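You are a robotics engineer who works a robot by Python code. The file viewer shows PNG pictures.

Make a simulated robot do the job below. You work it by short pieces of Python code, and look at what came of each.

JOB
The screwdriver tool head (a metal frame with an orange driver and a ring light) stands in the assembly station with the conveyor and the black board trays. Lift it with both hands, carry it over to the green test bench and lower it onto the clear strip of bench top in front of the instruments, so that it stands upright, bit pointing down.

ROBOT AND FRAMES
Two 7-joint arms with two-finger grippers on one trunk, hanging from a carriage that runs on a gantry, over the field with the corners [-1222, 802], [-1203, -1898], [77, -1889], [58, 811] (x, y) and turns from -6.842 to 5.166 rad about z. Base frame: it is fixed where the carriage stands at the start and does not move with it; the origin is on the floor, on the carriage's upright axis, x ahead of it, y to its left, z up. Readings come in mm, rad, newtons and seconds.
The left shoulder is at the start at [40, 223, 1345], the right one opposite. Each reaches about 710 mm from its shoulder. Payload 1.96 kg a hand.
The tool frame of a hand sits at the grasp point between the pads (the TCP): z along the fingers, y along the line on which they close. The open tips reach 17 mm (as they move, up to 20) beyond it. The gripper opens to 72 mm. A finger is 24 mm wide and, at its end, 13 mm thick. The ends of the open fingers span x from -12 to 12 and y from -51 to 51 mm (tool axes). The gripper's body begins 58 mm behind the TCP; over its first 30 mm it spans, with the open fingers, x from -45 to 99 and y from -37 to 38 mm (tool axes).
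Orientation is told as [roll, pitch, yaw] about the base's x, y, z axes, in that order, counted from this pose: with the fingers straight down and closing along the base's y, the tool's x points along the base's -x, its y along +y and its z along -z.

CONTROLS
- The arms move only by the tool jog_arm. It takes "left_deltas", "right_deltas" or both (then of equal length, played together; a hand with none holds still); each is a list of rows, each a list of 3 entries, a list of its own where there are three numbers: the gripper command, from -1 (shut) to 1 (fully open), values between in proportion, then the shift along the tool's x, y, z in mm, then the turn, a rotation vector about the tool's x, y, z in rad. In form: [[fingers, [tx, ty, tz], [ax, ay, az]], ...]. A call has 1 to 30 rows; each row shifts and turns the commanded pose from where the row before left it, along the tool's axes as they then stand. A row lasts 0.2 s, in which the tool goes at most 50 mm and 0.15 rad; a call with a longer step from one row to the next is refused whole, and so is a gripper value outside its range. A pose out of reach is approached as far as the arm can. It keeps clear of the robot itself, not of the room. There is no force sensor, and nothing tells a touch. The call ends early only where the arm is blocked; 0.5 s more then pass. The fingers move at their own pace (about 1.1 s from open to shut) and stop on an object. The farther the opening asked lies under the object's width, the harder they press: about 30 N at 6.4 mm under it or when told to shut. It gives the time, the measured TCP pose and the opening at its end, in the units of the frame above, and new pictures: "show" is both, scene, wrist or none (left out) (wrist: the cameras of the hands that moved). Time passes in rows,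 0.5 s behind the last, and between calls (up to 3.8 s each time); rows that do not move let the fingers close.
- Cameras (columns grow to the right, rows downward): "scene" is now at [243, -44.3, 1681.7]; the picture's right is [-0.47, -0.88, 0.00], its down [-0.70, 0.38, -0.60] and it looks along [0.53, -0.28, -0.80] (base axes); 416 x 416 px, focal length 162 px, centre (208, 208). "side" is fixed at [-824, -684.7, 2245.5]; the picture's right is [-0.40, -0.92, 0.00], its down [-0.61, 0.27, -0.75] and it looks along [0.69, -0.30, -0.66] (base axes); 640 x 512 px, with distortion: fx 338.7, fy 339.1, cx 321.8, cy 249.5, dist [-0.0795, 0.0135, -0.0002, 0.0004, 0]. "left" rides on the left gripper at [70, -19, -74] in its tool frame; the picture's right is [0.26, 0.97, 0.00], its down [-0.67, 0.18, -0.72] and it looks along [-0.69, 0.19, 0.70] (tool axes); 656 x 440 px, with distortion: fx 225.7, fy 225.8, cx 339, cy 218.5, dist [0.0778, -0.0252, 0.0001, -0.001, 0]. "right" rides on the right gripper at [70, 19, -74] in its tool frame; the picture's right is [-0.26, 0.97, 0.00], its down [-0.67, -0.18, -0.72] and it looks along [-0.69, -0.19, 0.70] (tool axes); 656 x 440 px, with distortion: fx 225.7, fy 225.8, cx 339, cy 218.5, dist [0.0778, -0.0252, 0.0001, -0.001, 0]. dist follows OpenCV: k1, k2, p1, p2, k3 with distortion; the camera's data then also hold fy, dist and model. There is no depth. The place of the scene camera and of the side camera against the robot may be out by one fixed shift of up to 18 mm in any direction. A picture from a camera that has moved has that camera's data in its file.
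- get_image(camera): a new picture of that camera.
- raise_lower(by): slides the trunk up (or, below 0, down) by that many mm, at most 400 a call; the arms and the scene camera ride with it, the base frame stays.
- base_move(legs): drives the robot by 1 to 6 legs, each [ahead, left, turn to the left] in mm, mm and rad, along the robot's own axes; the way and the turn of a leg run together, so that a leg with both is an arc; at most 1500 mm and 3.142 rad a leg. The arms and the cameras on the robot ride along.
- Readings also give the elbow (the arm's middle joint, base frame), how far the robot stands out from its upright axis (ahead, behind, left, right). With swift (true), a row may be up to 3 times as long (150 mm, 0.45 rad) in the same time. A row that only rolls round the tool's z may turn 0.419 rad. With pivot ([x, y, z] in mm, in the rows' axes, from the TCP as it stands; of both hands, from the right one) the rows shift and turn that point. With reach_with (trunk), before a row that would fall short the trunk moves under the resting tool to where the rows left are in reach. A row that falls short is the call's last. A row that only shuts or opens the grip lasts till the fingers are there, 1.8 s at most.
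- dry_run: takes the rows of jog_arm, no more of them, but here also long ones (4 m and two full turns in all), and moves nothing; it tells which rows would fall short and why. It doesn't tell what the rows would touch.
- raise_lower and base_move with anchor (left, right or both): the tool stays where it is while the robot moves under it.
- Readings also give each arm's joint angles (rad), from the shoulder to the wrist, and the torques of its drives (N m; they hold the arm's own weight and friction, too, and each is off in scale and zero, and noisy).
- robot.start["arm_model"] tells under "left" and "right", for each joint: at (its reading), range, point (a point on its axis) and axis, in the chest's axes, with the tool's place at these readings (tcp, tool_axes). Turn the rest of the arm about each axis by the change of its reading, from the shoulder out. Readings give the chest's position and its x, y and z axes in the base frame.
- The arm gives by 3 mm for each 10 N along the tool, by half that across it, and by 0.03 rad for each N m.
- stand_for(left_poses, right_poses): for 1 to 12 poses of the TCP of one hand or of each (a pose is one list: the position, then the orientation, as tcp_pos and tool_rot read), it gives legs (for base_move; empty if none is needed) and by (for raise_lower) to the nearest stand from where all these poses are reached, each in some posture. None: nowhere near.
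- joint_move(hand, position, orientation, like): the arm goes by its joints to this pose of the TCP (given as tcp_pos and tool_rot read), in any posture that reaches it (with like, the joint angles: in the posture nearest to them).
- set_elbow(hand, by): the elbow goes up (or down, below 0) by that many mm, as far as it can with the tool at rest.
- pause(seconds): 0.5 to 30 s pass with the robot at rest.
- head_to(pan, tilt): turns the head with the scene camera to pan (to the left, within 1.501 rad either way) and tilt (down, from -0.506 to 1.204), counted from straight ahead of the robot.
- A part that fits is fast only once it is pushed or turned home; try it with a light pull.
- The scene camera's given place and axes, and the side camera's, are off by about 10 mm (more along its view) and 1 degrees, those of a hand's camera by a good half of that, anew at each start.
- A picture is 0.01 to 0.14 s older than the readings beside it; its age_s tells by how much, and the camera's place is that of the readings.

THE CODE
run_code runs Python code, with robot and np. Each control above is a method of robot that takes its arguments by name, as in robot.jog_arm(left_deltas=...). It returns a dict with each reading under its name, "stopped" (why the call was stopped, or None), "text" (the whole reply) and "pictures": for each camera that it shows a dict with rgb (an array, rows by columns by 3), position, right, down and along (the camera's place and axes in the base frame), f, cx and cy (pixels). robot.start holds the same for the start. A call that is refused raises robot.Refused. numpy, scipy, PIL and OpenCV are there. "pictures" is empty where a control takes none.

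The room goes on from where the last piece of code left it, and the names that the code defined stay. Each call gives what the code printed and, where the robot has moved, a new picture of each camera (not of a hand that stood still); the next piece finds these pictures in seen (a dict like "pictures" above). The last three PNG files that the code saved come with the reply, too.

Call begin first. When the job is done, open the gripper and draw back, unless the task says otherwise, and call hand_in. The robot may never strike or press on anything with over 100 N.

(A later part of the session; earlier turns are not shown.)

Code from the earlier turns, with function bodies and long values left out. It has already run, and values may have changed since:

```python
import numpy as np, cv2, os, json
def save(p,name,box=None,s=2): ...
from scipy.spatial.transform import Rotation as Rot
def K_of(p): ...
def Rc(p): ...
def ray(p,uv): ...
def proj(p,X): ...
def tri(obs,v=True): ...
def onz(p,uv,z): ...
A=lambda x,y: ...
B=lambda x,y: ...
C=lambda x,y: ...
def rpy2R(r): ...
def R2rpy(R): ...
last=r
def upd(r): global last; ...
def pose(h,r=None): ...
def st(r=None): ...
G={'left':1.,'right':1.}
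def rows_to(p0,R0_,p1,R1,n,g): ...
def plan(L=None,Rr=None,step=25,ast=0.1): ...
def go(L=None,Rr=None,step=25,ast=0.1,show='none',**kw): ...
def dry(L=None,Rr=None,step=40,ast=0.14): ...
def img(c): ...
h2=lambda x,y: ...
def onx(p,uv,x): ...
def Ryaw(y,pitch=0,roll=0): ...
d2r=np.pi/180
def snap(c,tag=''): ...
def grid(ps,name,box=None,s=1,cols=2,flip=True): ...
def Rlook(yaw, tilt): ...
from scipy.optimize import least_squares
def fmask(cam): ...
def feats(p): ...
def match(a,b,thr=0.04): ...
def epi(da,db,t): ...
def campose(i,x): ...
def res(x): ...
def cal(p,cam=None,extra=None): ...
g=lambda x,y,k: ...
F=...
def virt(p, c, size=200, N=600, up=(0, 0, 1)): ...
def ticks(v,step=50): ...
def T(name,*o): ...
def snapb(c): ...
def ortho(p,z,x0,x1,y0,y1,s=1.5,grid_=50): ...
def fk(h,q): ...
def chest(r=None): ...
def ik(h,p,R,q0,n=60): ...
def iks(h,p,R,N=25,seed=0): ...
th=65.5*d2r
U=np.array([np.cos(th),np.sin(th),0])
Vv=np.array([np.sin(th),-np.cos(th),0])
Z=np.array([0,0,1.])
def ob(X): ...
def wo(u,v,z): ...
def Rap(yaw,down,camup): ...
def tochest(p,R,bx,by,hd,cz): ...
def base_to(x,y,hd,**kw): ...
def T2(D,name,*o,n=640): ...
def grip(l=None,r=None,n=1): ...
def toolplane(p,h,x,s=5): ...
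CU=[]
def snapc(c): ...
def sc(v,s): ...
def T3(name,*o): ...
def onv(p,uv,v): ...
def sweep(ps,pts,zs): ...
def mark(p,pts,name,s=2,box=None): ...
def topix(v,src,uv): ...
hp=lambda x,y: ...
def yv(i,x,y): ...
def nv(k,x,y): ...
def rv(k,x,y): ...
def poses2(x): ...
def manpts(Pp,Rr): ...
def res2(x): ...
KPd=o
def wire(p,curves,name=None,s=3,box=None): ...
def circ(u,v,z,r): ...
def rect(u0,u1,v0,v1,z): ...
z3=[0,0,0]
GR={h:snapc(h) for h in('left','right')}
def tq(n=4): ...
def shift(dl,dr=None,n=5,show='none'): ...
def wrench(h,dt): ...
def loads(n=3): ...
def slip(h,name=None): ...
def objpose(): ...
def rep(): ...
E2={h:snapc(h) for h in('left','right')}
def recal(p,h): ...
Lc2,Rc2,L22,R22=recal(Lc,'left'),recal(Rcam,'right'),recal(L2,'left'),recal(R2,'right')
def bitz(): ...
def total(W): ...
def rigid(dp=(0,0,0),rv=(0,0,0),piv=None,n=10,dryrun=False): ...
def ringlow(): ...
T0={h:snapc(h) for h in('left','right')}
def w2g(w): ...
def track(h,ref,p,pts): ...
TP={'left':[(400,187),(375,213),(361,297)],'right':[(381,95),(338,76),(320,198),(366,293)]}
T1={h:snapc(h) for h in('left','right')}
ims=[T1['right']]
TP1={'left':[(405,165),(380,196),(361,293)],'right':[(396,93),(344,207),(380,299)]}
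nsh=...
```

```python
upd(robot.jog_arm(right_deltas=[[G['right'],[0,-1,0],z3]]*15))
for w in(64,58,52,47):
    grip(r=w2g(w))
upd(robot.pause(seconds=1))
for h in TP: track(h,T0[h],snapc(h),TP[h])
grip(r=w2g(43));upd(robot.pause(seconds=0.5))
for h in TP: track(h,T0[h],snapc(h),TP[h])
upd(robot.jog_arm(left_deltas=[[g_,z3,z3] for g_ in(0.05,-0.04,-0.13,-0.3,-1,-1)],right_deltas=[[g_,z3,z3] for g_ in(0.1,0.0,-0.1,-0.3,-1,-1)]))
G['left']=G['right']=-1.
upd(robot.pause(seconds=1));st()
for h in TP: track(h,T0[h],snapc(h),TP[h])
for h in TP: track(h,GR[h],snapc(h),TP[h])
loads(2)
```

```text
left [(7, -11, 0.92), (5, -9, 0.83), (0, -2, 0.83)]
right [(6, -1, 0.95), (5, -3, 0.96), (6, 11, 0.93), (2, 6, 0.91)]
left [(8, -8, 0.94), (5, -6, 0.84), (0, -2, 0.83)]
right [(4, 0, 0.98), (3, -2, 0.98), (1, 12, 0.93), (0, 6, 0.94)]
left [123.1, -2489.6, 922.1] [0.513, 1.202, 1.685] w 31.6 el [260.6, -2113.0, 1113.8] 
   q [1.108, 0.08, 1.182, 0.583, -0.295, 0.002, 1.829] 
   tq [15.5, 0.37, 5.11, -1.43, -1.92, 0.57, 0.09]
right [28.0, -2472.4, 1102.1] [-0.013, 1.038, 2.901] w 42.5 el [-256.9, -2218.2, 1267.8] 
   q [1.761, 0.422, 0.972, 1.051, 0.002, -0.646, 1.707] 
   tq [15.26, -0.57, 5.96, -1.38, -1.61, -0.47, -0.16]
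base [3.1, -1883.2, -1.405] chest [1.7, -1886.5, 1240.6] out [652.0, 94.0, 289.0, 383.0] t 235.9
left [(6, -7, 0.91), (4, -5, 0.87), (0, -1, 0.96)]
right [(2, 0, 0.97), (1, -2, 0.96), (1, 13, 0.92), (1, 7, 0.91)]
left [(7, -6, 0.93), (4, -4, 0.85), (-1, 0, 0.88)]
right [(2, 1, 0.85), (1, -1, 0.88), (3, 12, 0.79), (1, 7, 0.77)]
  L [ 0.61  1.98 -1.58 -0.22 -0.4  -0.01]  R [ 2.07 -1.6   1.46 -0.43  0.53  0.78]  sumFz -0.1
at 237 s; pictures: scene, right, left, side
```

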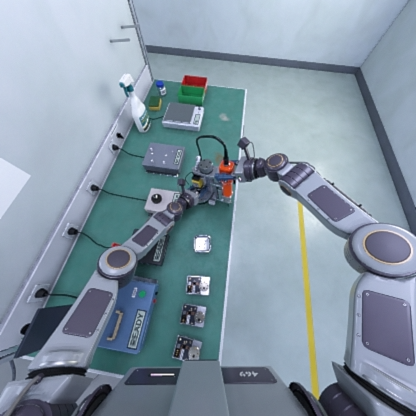

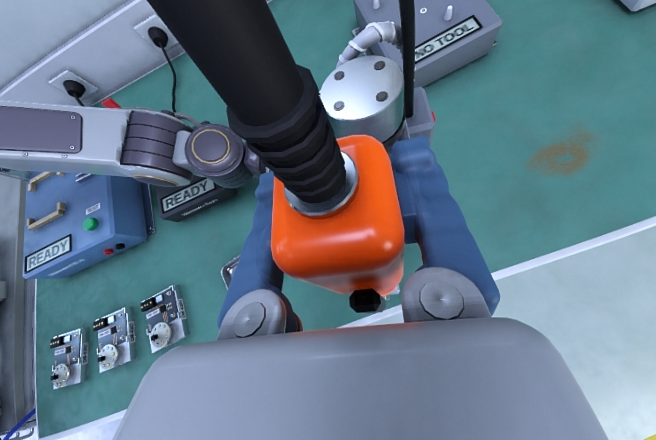

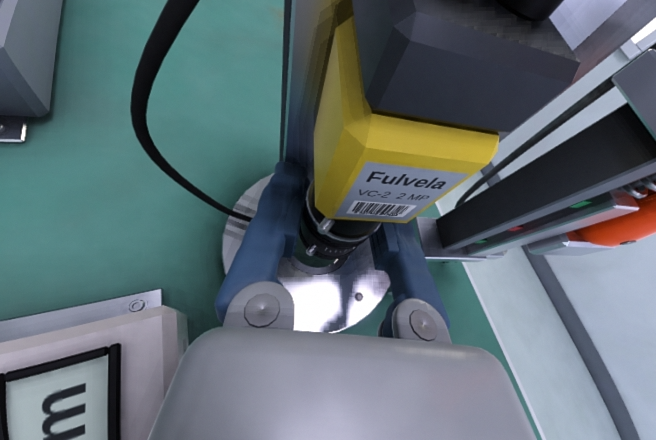

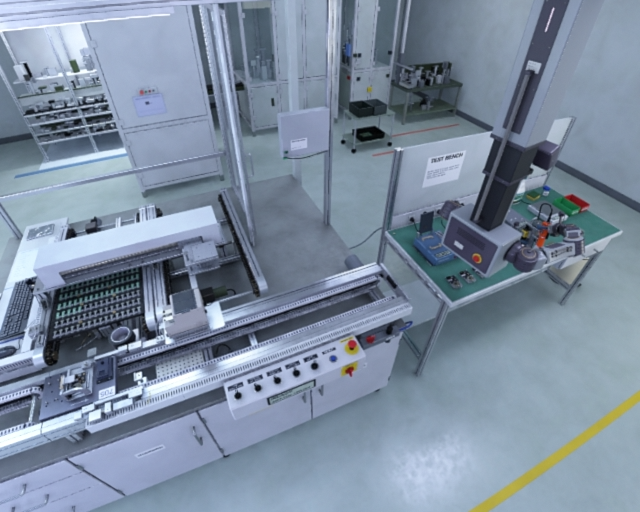

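```python
shift([0,0,25],n=10);loads(2);print(last['left_width'],last['right_width'])
def onplane(p,uv,n,d0):
    o,d=ray(p,uv);return o+d*(d0-o@n)/(d@n)
FT={'right':[((378,66),Z,1154.6),((381,95),Z,1154.6),((338,76),Z,1154.6),((338,105),Z,1154.6),((320,199),Z,1194),((366,293),Z,1146)],
    'left':[((400,187),Vv,F@Vv-32),((375,213),Vv,F@Vv-32),((361,297),Z,962.7),((362,128),Z,1072),((488,145),Z,1070),((246,220),Z,963.5)]}
X3={h:[onplane(GR[h],uv,n,d0) for uv,n,d0 in FT[h]] for h in FT}
for h in X3:print(h,[ob(x).round(1).tolist() for x in X3[h]])
def gray(p):
    g_=cv2.cvtColor(p['rgb'].astype(np.uint8),cv2.COLOR_RGB2GRAY).astype(np.float32);return g_
def fitpose(show=None):
    f,dR=objpose();obs=[];cur={}
    for h in FT:
        p=cur[h]=snapc(h);a,b=gray(GR[h]),gray(p)
        for (uv,_,_),X in zip(FT[h],X3[h]):
            x,y=uv;r=8;t=a[y-r:y+r+1,x-r:x+r+1];y0,x0=y-26,x-22
            m=cv2.matchTemplate(b[y0:y+27,x0:x+23],t,cv2.TM_CCOEFF_NORMED);_,mx,_,l=cv2.minMaxLoc(m)
            if mx>0.6: obs.append((p,X,np.array([l[0]+x0+r,l[1]+y0+r],float)))
    c0=wo(0,0,1050)
    def tf(x,X): return f(c0+x[:3]+Rot.from_rotvec(x[3:]/100).apply(np.array(X)-c0))
    rs=lambda x:np.concatenate([proj(p,tf(x,X))[0]-uv for p,X,uv in obs])
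    s=least_squares(rs,np.zeros(6),loss='soft_l1',f_scale=1.5);print('fit',s.x,np.round(np.linalg.norm(rs(s.x).reshape(-1,2),axis=1),1))
    return s.x,cur
xin,cur=fitpose()
def objpose2():
    f,dR=objpose();c0=wo(0,0,1050);Q=Rot.from_rotvec(xin[3:]/100).as_matrix()
    return (lambda X:f(c0+xin[:3]+Q@(np.array(X)-c0))),dR@Q
def rep2():
    f,dR=objpose2();zz=dR@Z;uu=dR@U
    print('bit',f(wo(-86,-14,901)),'pin',f(wo(-62,-14,924)),'ring',f(wo(51,-16,937)),'flange',f(wo(0,0,1154.6)),'tilt(u,v) %.2f %.2f theta %.1f'%(np.degrees(zz@np.array([uu[0],uu[1],0])),np.degrees(zz@np.array([uu[1],-uu[0],0])),np.degrees(np.arctan2(uu[1],uu[0]))))
rep();rep2()
grid([ortho(p,850,-90,-10,-2700,-2300,2.5,10) for p in(cur['left'],cur['right'],E2['left'],E2['right'],L22,R22)],'a.png',cols=6)
def edgeprof(p,y0,y1):
    xs=np.arange(-75,-30,1.);out=[]
    for x in xs:
        m=proj(p,np.c_[np.full(20,x),np.linspace(y0,y1,20),np.full(20,850.)]).astype(np.float32)
        out.append(cv2.remap(p['rgb'].astype(np.uint8),m[None,:,0],m[None,:,1],cv2.INTER_LINEAR)[0].mean(0)[0])
    return np.array(out).astype(int)
print(np.arange(-75,-30))
print(edgeprof(T0['left'],-2440,-2400));print(edgeprof(T0['right'],-2720,-2640));print(edgeprof(Lc2,-2350,-2250));print(edgeprof(R22,-2500,-2400))
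```

```text
L [ 1.3   2.09  7.58 -0.15 -0.15  0.11]  R [ 3.41 -1.94 11.75 -0.35  0.8   0.95]  sumFz 19.3
31.2 42.1
right [[13.2, 11.5, 1154.6], [-11.0, 9.7, 1154.6], [15.8, -13.3, 1154.6], [-8.9, -15.3, 1154.6], [-93.7, -17.4, 1194.0], [-115.3, -13.9, 1146.0]]
left [[48.8, -32.0, 1055.8], [49.0, -32.0, 1040.4], [28.4, -50.9, 962.7], [64.5, -31.7, 1072.0], [36.3, -29.6, 1070.0], [96.7, -3.9, 963.5]]
fit [-0.93 -1.58 -0.89  2.64  0.62 -1.3 ] [ 1.   1.   1.1  0.6  1.2  7.   4.5  1.   6.6 10.1  1.3]
bit [  -25.68 -2455.74   871.68] ring [  109.94 -2485.68   881.65] flange [   99.73 -2501.02  1104.34] tilt(u,v) 10.62108976347363 0.5717864300152644 theta -12.712421933663888
bit [  -23.76 -2452.28   869.03] pin [    2.87 -2459.25   887.67] ring [  113.71 -2484.11   881.55] flange [   95.32 -2501.58  1104.18] tilt(u,v) 9.48 1.37 theta -13.5
[-75 -74 -73 -72 -71 -70 -69 -68 -67 -66 -65 -64 -63 -62 -61 -60 -59 -58 -57 -56 -55 -54 -53 -52 -51 -50 -49 -48 -47 -46 -45 -44 -43 -42 -41 -40 -39 -38 -37
 -36 -35 -34 -33 -32 -31]
[167 167 167 167 167 167 168 167 167 167 167 167 167 167 167 167 167 168 172 180 186 188 184 163 124  91  74  71  70  70  70  70  70  70  70  70  70  69  69
  69  69  69  68  68  68]
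[183 183 183 183 182 182 182 182 182 182 182 182 182 182 182 181 182 199 230 240 236 229 226 224 222 220 207 154 104  95  95  95  95  95  95  95  95  96  96
  95  95  95  95  95  95]
[170 170 170 171 170 170 170 170 170 170 170 170 170 171 175 182 190 198 202 204 203 198 188 169 144 120 102  91  87  85  85  85  85  85  85  85  85  85  85
  85  85  85  85  86  86]
[127 127 126 125 124 122 121 128 155 192 217 224 226 231 240 247 249 249 246 242 238 235 233 228 210 172 129 104  97  97  97  97  97  97  98  98  97  98  98
  98  98  98  98  98  98]
at 241 s; pictures: scene, right, left, side, a.png
```

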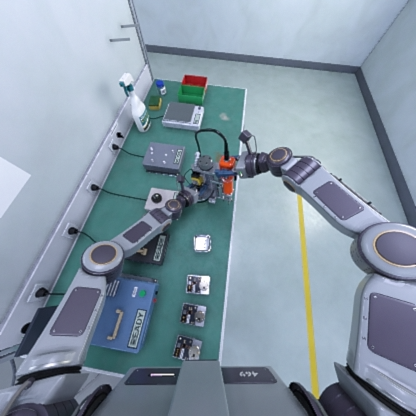

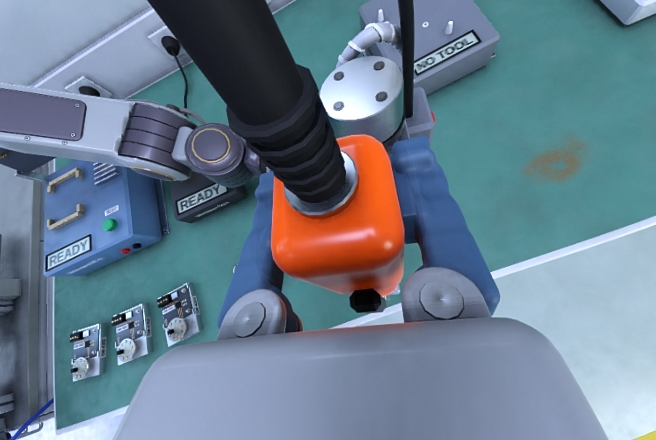

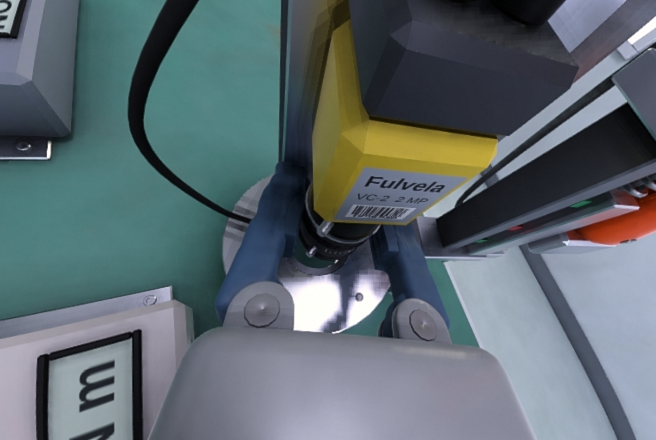

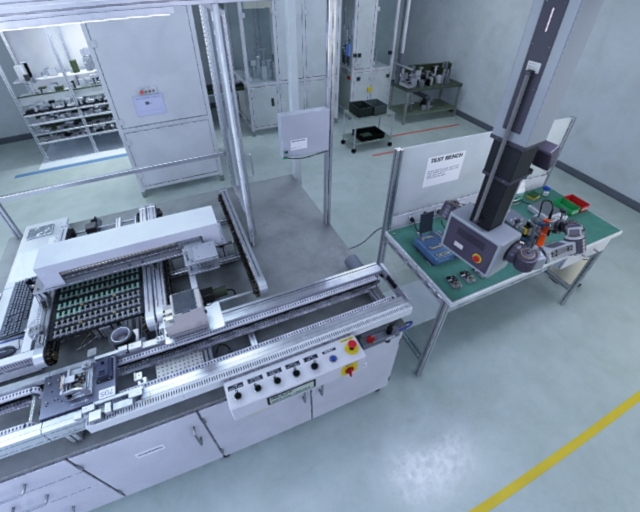

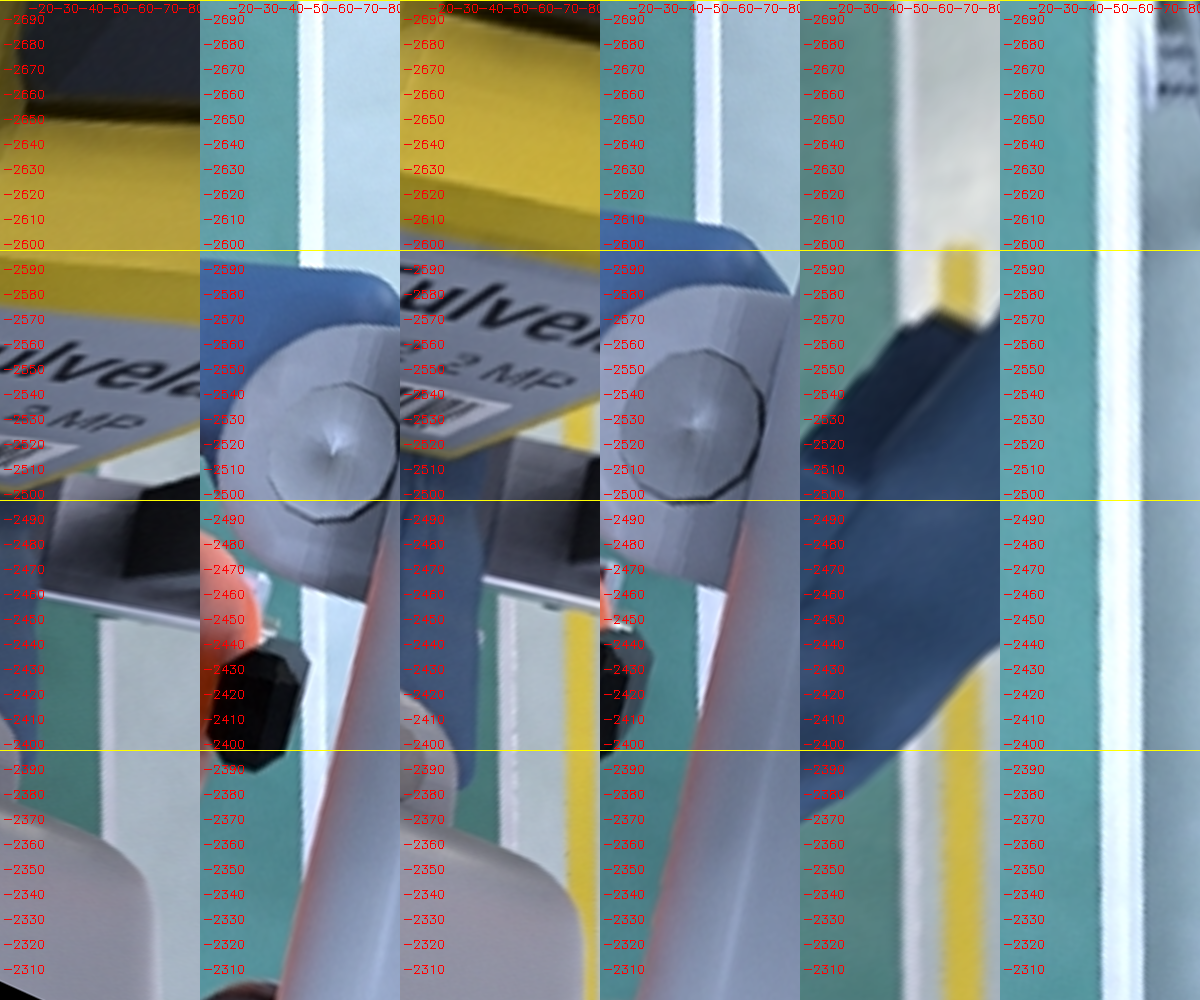

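```python
def level(dp=(0,0,0),yaw=0,n=16,piv=None,pose_fn=None):
    f,dR=(pose_fn or objpose2)();zz=dR@Z;a=np.cross(zz,Z);rv=a/np.linalg.norm(a)*np.arcsin(np.linalg.norm(a))
    rv=(Rot.from_rotvec(Z*yaw)*Rot.from_rotvec(rv)).as_rotvec()
    return rigid(dp=dp,rv=rv,piv=f(wo(-86,-14,901)) if piv is None else f(piv),n=n)
level(dp=(0,0,60),n=22);rep2();loads(2)
b=last['robot x, y, heading']
base_to(-135,-1887,b[2]+6*d2r);rep2();st()
```

```text
bit [  -23.7  -2450.57   927.44] pin [   -0.4  -2456.35   950.43] ring [  109.89 -2481.05   963.4 ] flange [   56.32 -2485.96  1180.91] tilt(u,v) 0.02 0.36 theta -13.6
  L [ 1.5   5.92  9.16 -0.04  0.49 -0.08]  R [ 3.15 -3.92 11.03  0.06  0.16  1.02]  sumFz 20.2
bit [ -103.95 -2453.33   927.74] pin [  -80.18 -2456.68   950.73] ring [   32.07 -2469.9    963.7 ] flange [  -20.7  -2480.21  1181.22] tilt(u,v) 0.02 0.34 theta -7.7
left [31.1, -2470.4, 1027.4] [0.028, 1.235, 1.328] w 31.2 el [204.4, -2099.1, 1197.3] 
   q [1.447, 0.298, 1.175, 1.204, -0.07, 0.365, 1.758] 
   tq [19.67, 2.72, 10.19, -2.9, -3.3, 1.21, 0.21]
right [-92.5, -2455.0, 1190.0] [0.029, 1.201, 3.049] w 42.1 el [-423.4, -2227.9, 1299.9] 
   q [1.916, 0.667, 1.033, 1.293, -0.026, -0.654, 1.721] 
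   tq [20.2, 0.7, 11.17, -3.18, -3.69, -0.06, -0.36]
base [-136.0, -1888.8, -1.302] chest [-137.1, -1887.6, 1239.7] out [640.0, 94.0, 348.0, 438.0] t 248.3
at 248 s; pictures: scene, right, left, side
```

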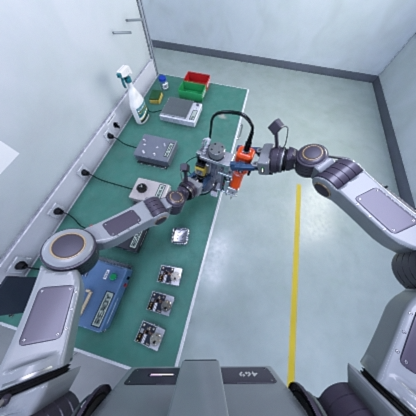

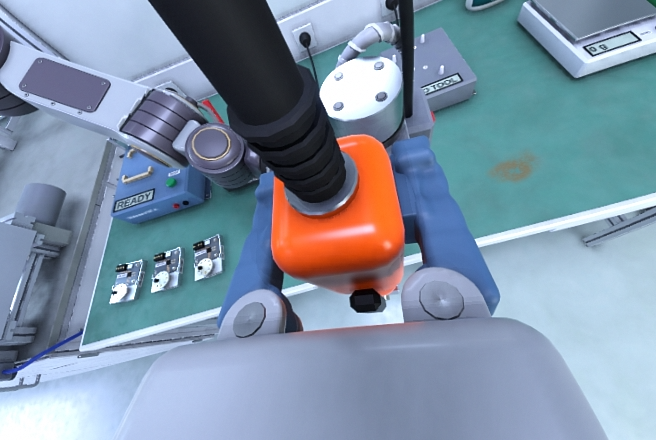

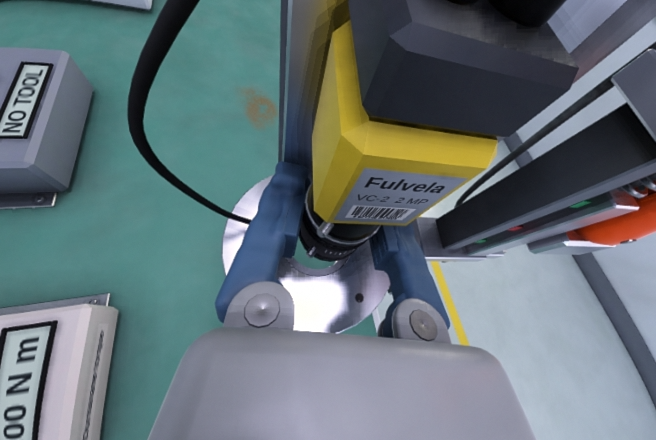

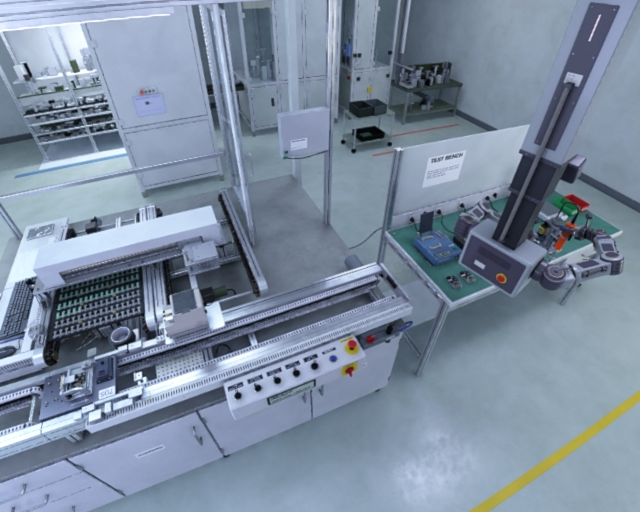

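```python
level(dp=(13,-30,0),yaw=2.5*d2r,n=14,piv=wo(-62,-14,924));rep2();loads(2)
upd(robot.raise_lower(by=-60));rep2();st()
def fit1(h,feats_=None):
    # pose of the head from one hand's camera, prior = current estimate
    f,dR=objpose2();p=snapc(h);a,b=gray(GR[h]),gray(p);obs=[]
    for (uv,_,_),X in zip(FT[h],X3[h]):
        x,y=uv;r=8;t=a[y-r:y+r+1,x-r:x+r+1];y0,x0=y-26,x-22
        m=cv2.matchTemplate(b[y0:y+27,x0:x+23],t,cv2.TM_CCOEFF_NORMED);_,mx,_,l=cv2.minMaxLoc(m)
        if mx>0.6: obs.append((X,np.array([l[0]+x0+r,l[1]+y0+r],float)))
    c0=wo(0,0,1050)
    def tf(x,X): return f(c0+x[:3]+Rot.from_rotvec(x[3:]/100).apply(np.array(X)-c0))
    rs=lambda x:np.concatenate([proj(p,tf(x,X))[0]-uv for X,uv in obs]+[x/np.array([4,4,4,2,2,2])])
    s=least_squares(rs,np.zeros(6),loss='soft_l1',f_scale=1.5)
    zz=tf(s.x,c0+Z)-tf(s.x,c0)
    print(h,np.round(np.linalg.norm(rs(s.x)[:-6].reshape(-1,2),axis=1),1),'pin',tf(s.x,wo(-62,-14,924)),'ring',tf(s.x,wo(51,-16,937)),'tilt',np.degrees(zz[:2]))
    return p
pl=fit1('left');pr=fit1('right')
print(edgeprof(pr,-2760,-2680))
grid([ortho(p,850,-110,30,-2750,-2300,2,10) for p in(pl,pr)],'a.png',cols=2)
```

```text
bit [  -90.04 -2484.74   928.05] pin [  -66.11 -2486.95   951.02] ring [   46.62 -2495.27   963.89] flange [   -5.4  -2506.75  1181.54] tilt(u,v) 0.07 0.05 theta -5.2
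  L [1.05 2.42 9.54 0.2  0.2  0.06]  R [ 2.13 -1.87 11.98 -0.58  0.22  0.36]  sumFz 21.5
bit [  -90.64 -2484.27   868.07] pin [  -66.67 -2486.48   891.  ] ring [   46.1  -2494.64   903.63] flange [   -5.48 -2506.62  1121.36] tilt(u,v) 0.19 0.14 theta -5.1
left [45.5, -2493.5, 969.1] [0.021, 1.246, 1.366] w 31.2 el [187.7, -2108.0, 1134.2] 
   q [1.421, 0.227, 1.189, 1.023, -0.063, 0.304, 1.777] 
   tq [20.56, 0.43, 9.72, -2.12, -3.57, 0.95, -0.03]
right [-78.3, -2484.6, 1130.3] [0.038, 1.198, 3.102] w 42.1 el [-383.1, -2239.0, 1230.8] 
   q [1.824, 0.51, 1.059, 0.976, -0.077, -0.836, 1.745] 
   tq [20.77, -0.01, 10.2, -3.46, -3.54, 0.3, -0.21]
base [-136.0, -1888.8, -1.302] chest [-136.5, -1887.0, 1181.8] out [666.0, 94.0, 330.0, 399.0] t 254.1
left [2.7 1.6 0.3 0.3 1.9 1.6] pin [  -66.72 -2488.11   891.58] ring [   46.1  -2494.82   904.55] tilt [-0.   -0.28]
right [0.2 0.8 1.2 0.3 0.1 0.1] pin [  -67.49 -2488.6    892.22] ring [   45.31 -2496.22   904.84] tilt [0.23 0.53]
[136 134 133 131 130 129 128 127 137 158 182 208 219 219 226 241 250 251 247 232 220 216 215 214 209 183 130  96  90  89  90  90  90  90  90  90  90  90  91
  91  92  92  92  92  92]
at 254 s; pictures: scene, right, left, side, a.png
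```

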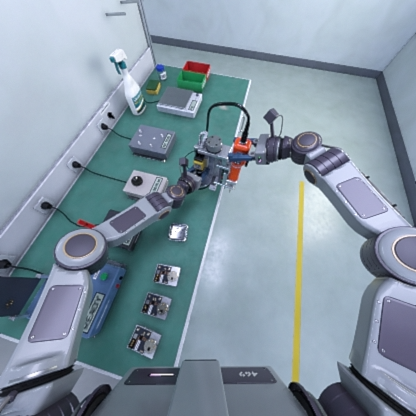

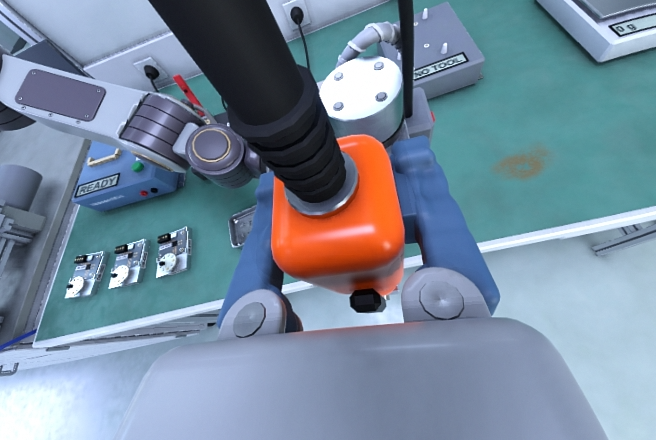

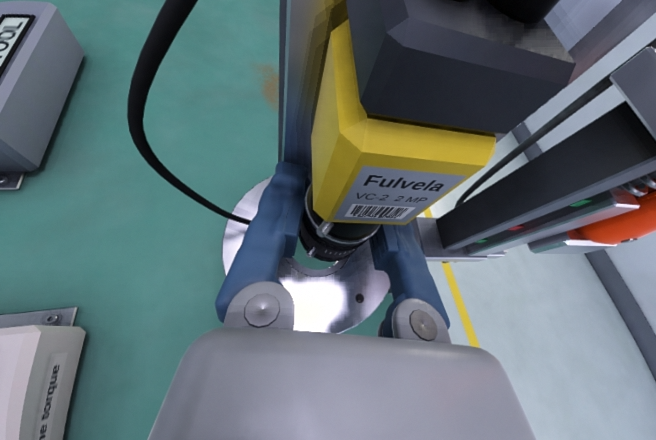

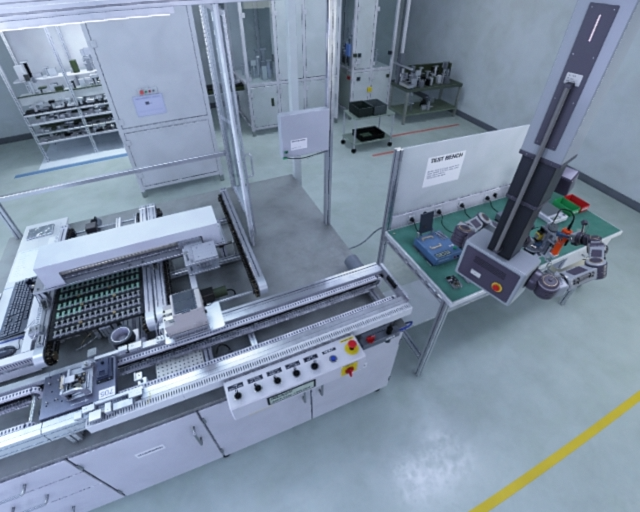

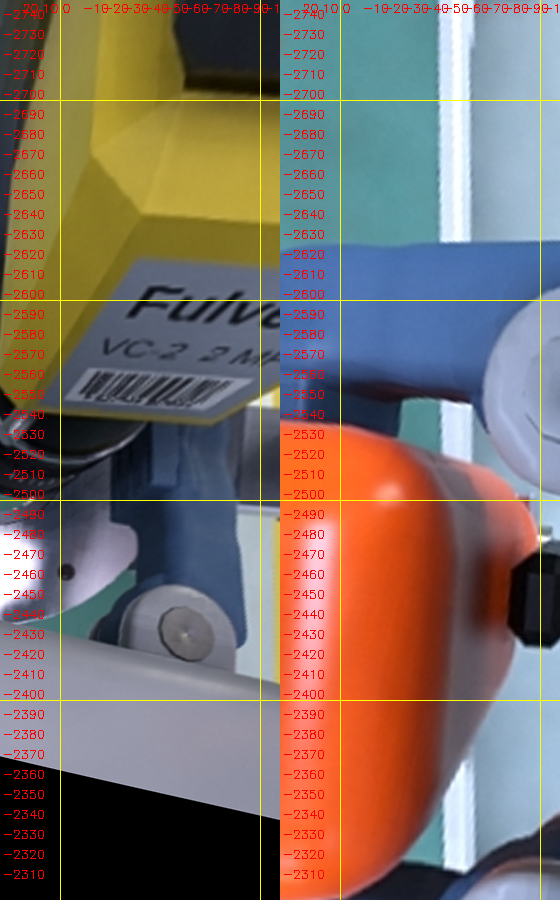

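```python
upd(robot.raise_lower(by=-32));rep2()
f,dR=objpose2();px=f(wo(-62,-14,924))[0]
shift([float(np.clip(-64.5-px,-4,4)),0,-3],n=3);rep2();W0=loads(3)
for k in range(12):
    f,dR=objpose2();zr=f(wo(51,-16,937))[2]
    shift([0,0,-3 if zr>858 else -1.5],n=2);f,dR=objpose2();print('ring %.1f pin x %.1f'%(f(wo(51,-16,937))[2],f(wo(-62,-14,924))[0]),end='');W=loads(2)
    if W['left'][2]+W['right'][2]<9: break
st();rep2()
```

```text
bit [  -90.95 -2483.88   837.14] pin [  -67.05 -2486.16   860.13] ring [   45.66 -2494.57   873.11] flange [   -6.6  -2506.57  1090.67] tilt(u,v) 0.02 0.19 theta -5.3
bit [  -87.89 -2483.66   832.92] pin [  -64.04 -2485.99   855.95] ring [   48.65 -2494.38   869.15] flange [   -4.07 -2507.01  1086.56] tilt(u,v) -0.09 0.36 theta -5.2
  L [-0.52  3.32 11.03  0.16  0.32  0.12]  R [ 2.05 -2.51 11.71 -0.82  0.19  0.43]  sumFz 22.7
ring 866.8 pin x -63.3  L [ 0.72  2.03 12.    0.22  0.46  0.16]  R [ 1.06 -1.76 10.24 -0.62  0.13  0.37]  sumFz 22.2
ring 863.9 pin x -63.2  L [ 1.66  1.18 12.75  0.21  0.53  0.16]  R [ 1.14 -1.7   9.21 -0.53  0.14  0.41]  sumFz 22.0
ring 861.8 pin x -62.4  L [ 0.74  1.8  12.37  0.12  0.44  0.23]  R [ 0.98 -1.82  9.47 -0.62  0.2   0.44]  sumFz 21.8
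ring 857.9 pin x -64.1  L [ 2.69 -0.07 13.2   0.14  0.39  0.16]  R [-0.82 -0.42  7.81 -0.49  0.18  0.25]  sumFz 21.0
ring 856.0 pin x -63.3  L [ 2.1   0.89 12.43  0.08  0.33  0.17]  R [ 2.15 -0.7   9.2  -0.8   0.42  0.66]  sumFz 21.6
ring 852.8 pin x -63.4  L [ 2.22  1.6  13.02  0.06  0.4   0.13]  R [ 0.17 -1.19  8.76 -0.67  0.35  0.48]  sumFz 21.8
ring 852.1 pin x -62.9  L [ 3.64  0.41 12.86  0.04  0.35  0.09]  R [-0.65 -1.54  8.07 -0.68  0.22  0.26]  sumFz 20.9
ring 851.9 pin x -63.7  L [ 2.66  0.1  13.09  0.14  0.41  0.12]  R [ 0.87 -0.12  8.51 -0.71  0.33  0.45]  sumFz 21.6
ring 849.1 pin x -64.1  L [ 2.21  0.33 11.34  0.01  0.28  0.19]  R [-0.43  0.72  4.98 -0.75  0.19  0.34]  sumFz 16.3
ring 849.6 pin x -63.4  L [ 2.43  1.25  7.3  -0.04  0.25  0.1 ]  R [-0.19  1.91  1.31 -0.89  0.08  0.41]  sumFz 8.6
left [46.7, -2496.2, 913.5] [0.003, 1.245, 1.349] w 30.9 el [178.0, -2105.8, 1086.6] 
   q [1.374, 0.194, 1.162, 0.941, -0.106, 0.269, 1.77] 
   tq [19.99, -0.07, 8.86, -2.03, -3.35, 0.82, 0.25]
right [-77.2, -2486.8, 1075.1] [0.033, 1.209, 3.089] w 42.1 el [-384.1, -2241.5, 1180.6] 
   q [1.772, 0.51, 1.07, 0.976, -0.094, -0.808, 1.721] 
   tq [15.39, -2.45, 6.45, -0.3, -1.91, -0.52, -0.4]
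base [-136.1, -1888.8, -1.302] chest [-138.1, -1888.0, 1148.2] out [669.0, 94.0, 321.0, 399.0] t 276.3
bit [  -86.63 -2486.04   812.75] pin [  -62.93 -2488.48   835.94] ring [   49.61 -2497.59   849.81] flange [   -4.47 -2509.41  1066.94] tilt(u,v) -0.44 0.28 theta -5.6
at 276 s; pictures: scene, right, left, side
```

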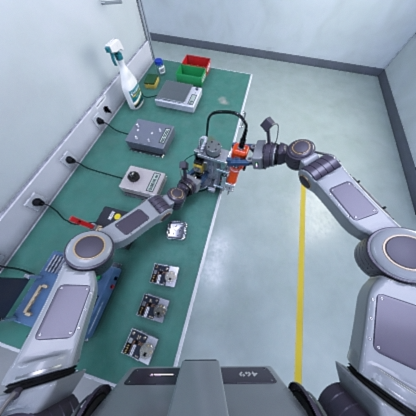

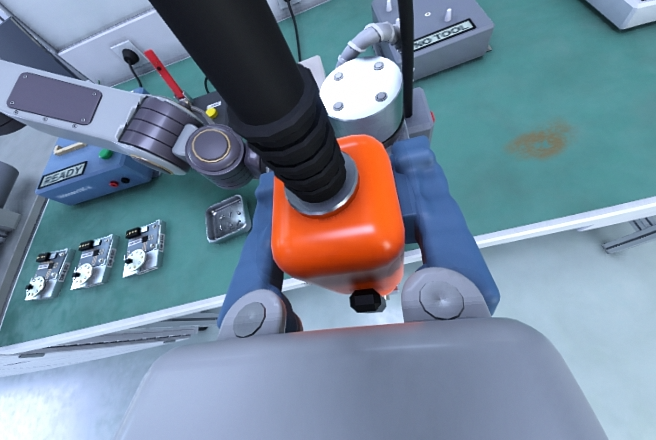

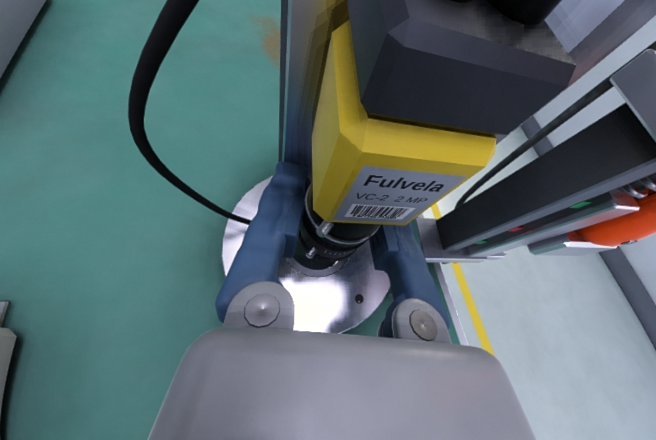

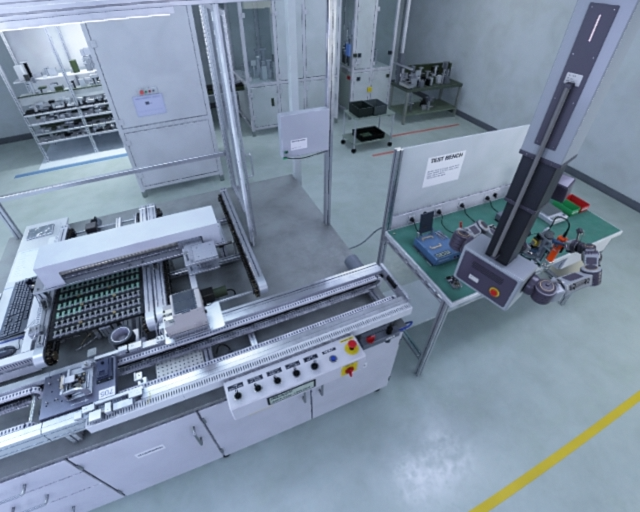

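```python
shift([0,0,-1.5],[0,0,-0.4],n=2);loads(2)
T2_={h:snapc(h) for h in('left','right')}
TP2={'left':[(405,185),(378,212),(359,299)],'right':[(382,97),(338,76),(322,209),(367,300)]}
for wl,wr in((38,48),(44,56),(50,66)):
    grip(l=w2g(wl),r=w2g(wr));upd(robot.pause(seconds=2));print(last['left_width'],last['right_width'])
    for h in TP2: track(h,T2_[h],snapc(h),TP2[h])
    if wr==56:
        a,b=gray(T2_['right']),gray(CU[-1]);t=a[87:108,372:393];m=cv2.matchTemplate(b[60:135,345:420],t,cv2.TM_CCOEFF_NORMED);l=cv2.minMaxLoc(m)[3]
        if np.hypot(l[0]-27,l[1]-27)>7: print('moves; stop');break
loads(2)
```

```text
L [ 2.58  1.86  5.06 -0.03  0.21  0.09]  R [ 0.19  0.24  3.41 -0.9   0.12  0.58]  sumFz 8.5
38.5 47.4
left [(3, -21, 0.86), (2, -16, 0.63), (34, 11, 0.76)]
right [(5, -3, 0.95), (4, -5, 0.92), (2, -3, 0.98), (-2, 0, 0.96)]
43.8 55.7
left [(3, -21, 0.87), (2, -16, 0.63), (35, 10, 0.75)]
right [(5, -3, 0.95), (4, -5, 0.92), (2, -3, 0.98), (-2, 0, 0.96)]
49.6 65.3
left [(3, -21, 0.87), (2, -16, 0.63), (35, 10, 0.74)]
right [(5, -3, 0.95), (4, -5, 0.92), (2, -3, 0.98), (-2, 0, 0.96)]
  L [-0.02  0.42  1.47  0.12  0.27  0.  ]  R [ 3.75 -0.23  1.26 -0.66  0.35  0.43]  sumFz 2.7
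at 288 s; pictures: scene, right, left, side
```

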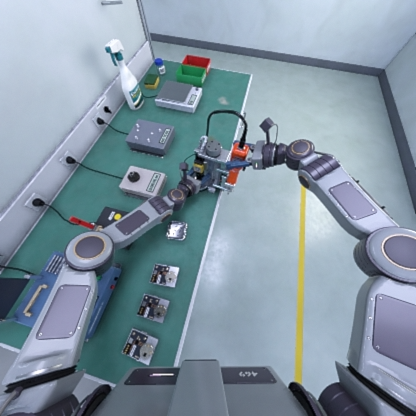

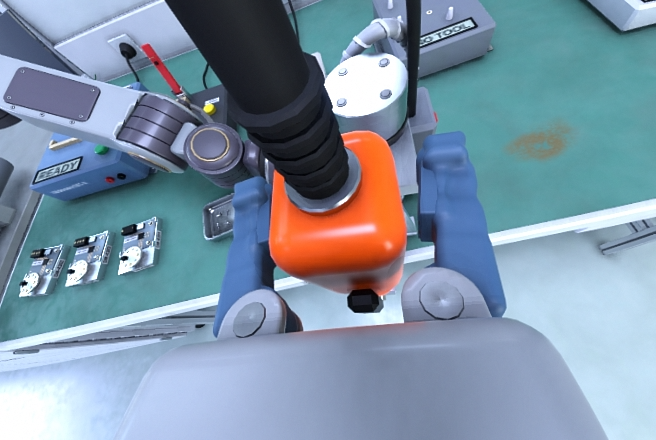

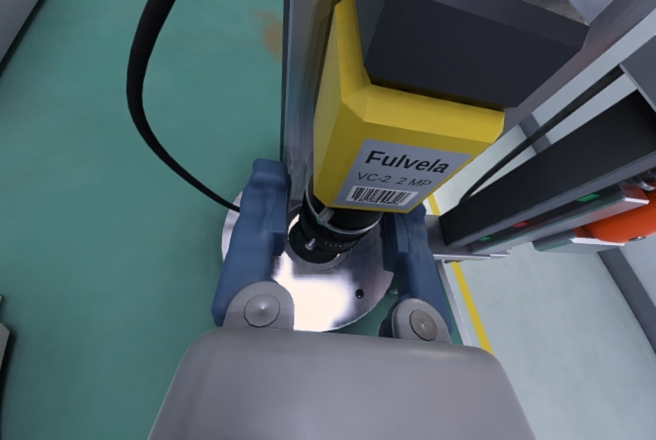

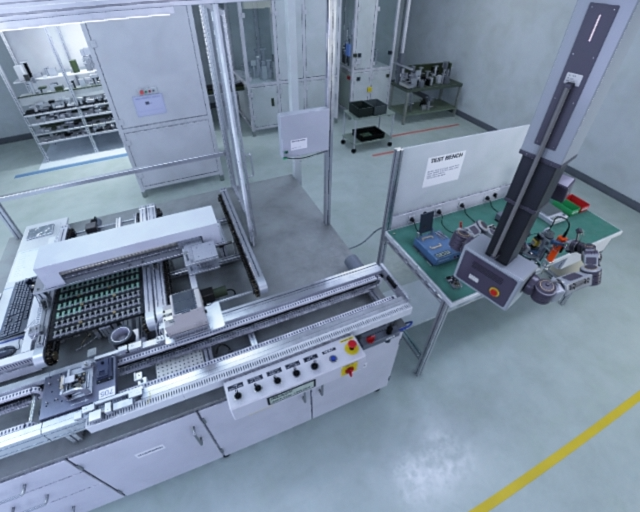

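```python
upd(robot.jog_arm(left_deltas=[[G['left'],[0,0,-4],z3]]*5+[[G['left'],[0,0,-10],z3]]*9,right_deltas=[[G['right'],[0,0,-4],z3]]*5+[[G['right'],[0,0,-10],z3]]*9))
grip(l=1,r=1);upd(robot.pause(seconds=1));st()
FN={h:snapc(h) for h in('left','right')}
f,dR=objpose2()
save(FN['left'],'a.png',None,2);save(FN['right'],'b.png',None,2)
```

```text
left [71.7, -2394.0, 946.2] [0.018, 1.241, 1.363] w 72.0 el [273.7, -2054.2, 1122.5] 
   q [1.517, 0.614, 1.1, 1.698, -0.168, 0.579, 1.669] 
   tq [13.38, -0.12, 8.32, 0.59, -1.8, 0.11, 0.11]
right [-178.9, -2476.9, 1113.1] [0.061, 1.204, 3.121] w 71.9 el [-452.2, -2216.5, 1208.3] 
   q [1.944, 0.78, 0.984, 1.14, -0.058, -0.955, 1.674] 
   tq [13.59, -2.49, 6.68, -1.65, -1.48, 0.07, -0.09]
base [-136.0, -1888.8, -1.302] chest [-137.5, -1888.5, 1148.2] out [612.0, 94.0, 425.0, 460.0] t 293.0
at 293 s; pictures: scene, right, left, side, a.png, b.png
```

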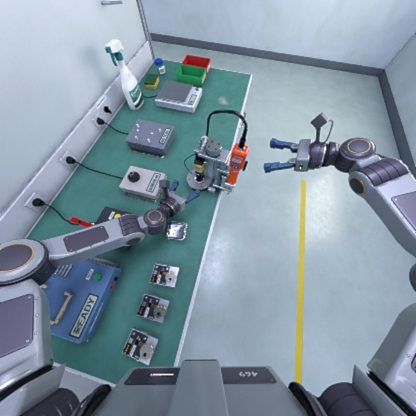

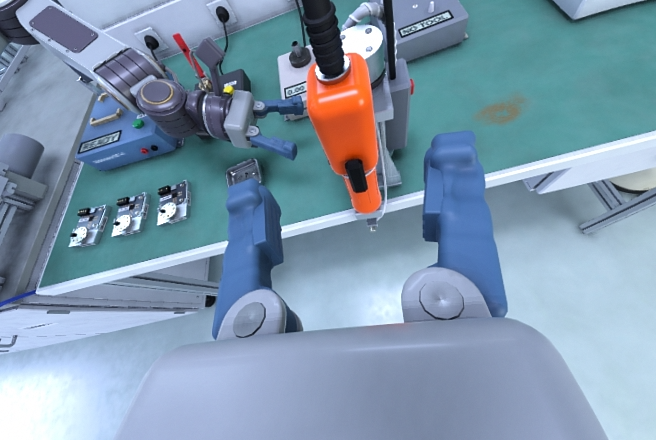

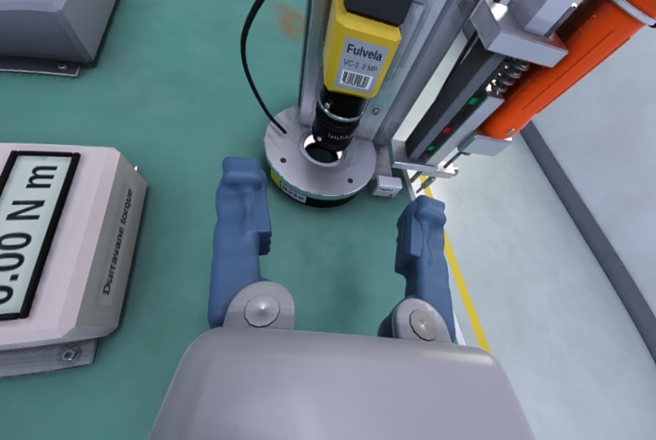

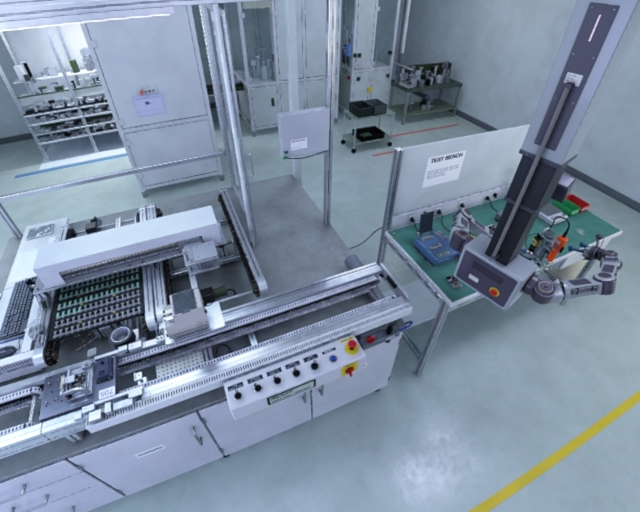

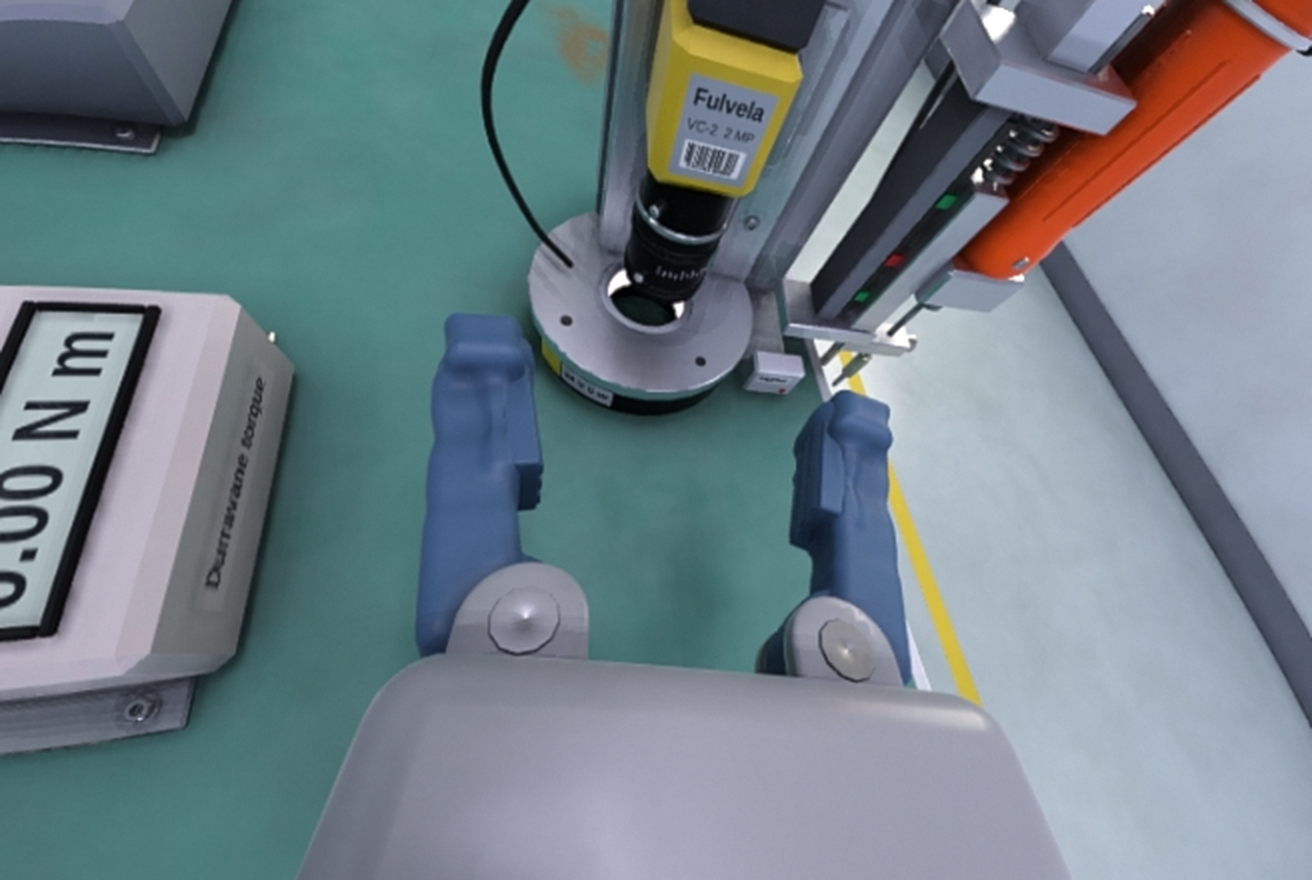

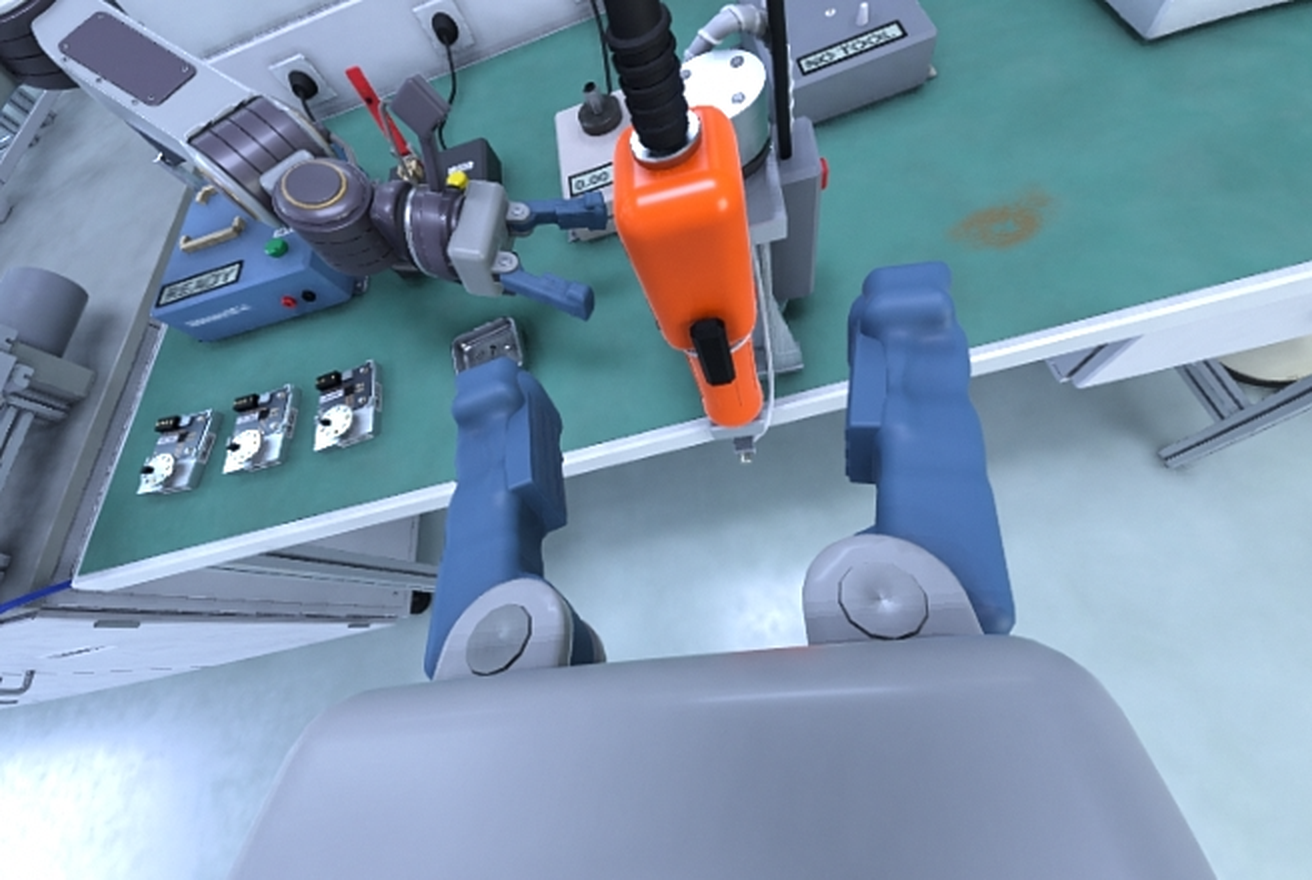

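```python
obs=[(FN['left'],KPd['rs1'],hp(700,361)),(FN['left'],KPd['rs2'],hp(566,321)),(FN['left'],KPd['col'],hp(752,223)),(FN['left'],KPd['led'],hp(783,391)),(FN['left'],KPd['dscrew'],hp(1020,264)),(FN['left'],KPd['bit'],hp(834,385)),
(FN['right'],X3['right'][0],hp(737,62)),(FN['right'],X3['right'][1],hp(738,97)),(FN['right'],KPd['drvtop'],hp(665,141)),(FN['right'],wo(-24.2,42,940),hp(802,368))]
f,dR=objpose2();c0=wo(0,0,1050);cW=np.array([-4,-2510,963.]);Q0=Rot.from_euler('z',-5.5*d2r-th)
def tfF(x,X): return cW+x[:3]+(Rot.from_rotvec(x[3:]/100)*Q0).apply(np.array(X)-c0)
s=least_squares(lambda x:np.concatenate([proj(p,tfF(x,X))[0]-uv for p,X,uv in obs]),np.zeros(6))
print(np.round(np.linalg.norm(s.fun.reshape(-1,2),axis=1),1))
zz=tfF(s.x,c0+Z)-tfF(s.x,c0);print('tilt xy deg',np.degrees(zz[:2]))
for k,X in dict(bit=wo(-86,-14,901),pin=wo(-62,-14,924),ring=wo(51,-16,937),foot=wo(-27,42,939),flange=wo(0,0,1154.6)).items():print(k,tfF(s.x,X))
p0,R_=pose('right')
Rr=((-215,-2440,880),Rap(-0.15,-15*d2r,1))
t=dry(Rr=((-230,-2450,1050),None))['text']
go(Rr=((-230,-2450,1050),None),step=20)
t=dry(Rr=Rr)['text']
if 'every row' in t:
    go(Rr=Rr,step=20);upd(robot.pause(seconds=0.5));p=snapc('right');save(virt(p,(-30,-2505,860),220,900),'a.png',None,1)
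st()
```

```text
[0.1 0.8 0.3 0.3 0.4 1.1 0.8 1.  0.9 1.1]
tilt xy deg [ 0.19 -0.15]
bit [  -86.51 -2485.29   815.29]
pin [  -62.59 -2488.1    838.2 ]
ring [   49.94 -2499.08   850.81]
foot [  -34.18 -2547.77   852.96]
flange [   -1.85 -2509.7   1068.55]
every row is in reach
every row is in reach
left [71.8, -2394.0, 946.2] [0.018, 1.241, 1.363] w 72.0 el [273.7, -2054.2, 1122.5] 
   q [1.517, 0.614, 1.1, 1.698, -0.168, 0.579, 1.669] 
   tq [13.27, -0.12, 8.2, 0.7, -1.81, 0.12, 0.09]
right [-216.0, -2438.3, 878.9] [-3.121, 1.311, -0.131] w 71.9 el [-368.9, -2184.1, 978.0] 
   q [0.785, 0.403, 2.046, 0.307, -0.407, -1.522, 1.302] 
   tq [12.47, 3.26, 2.54, 2.41, -1.02, -0.28, -0.07]
base [-136.0, -1888.8, -1.302] chest [-137.5, -1888.5, 1148.2] out [583.0, 94.0, 425.0, 426.0] t 297.5
at 297 s; pictures: scene, right, side, a.png
```

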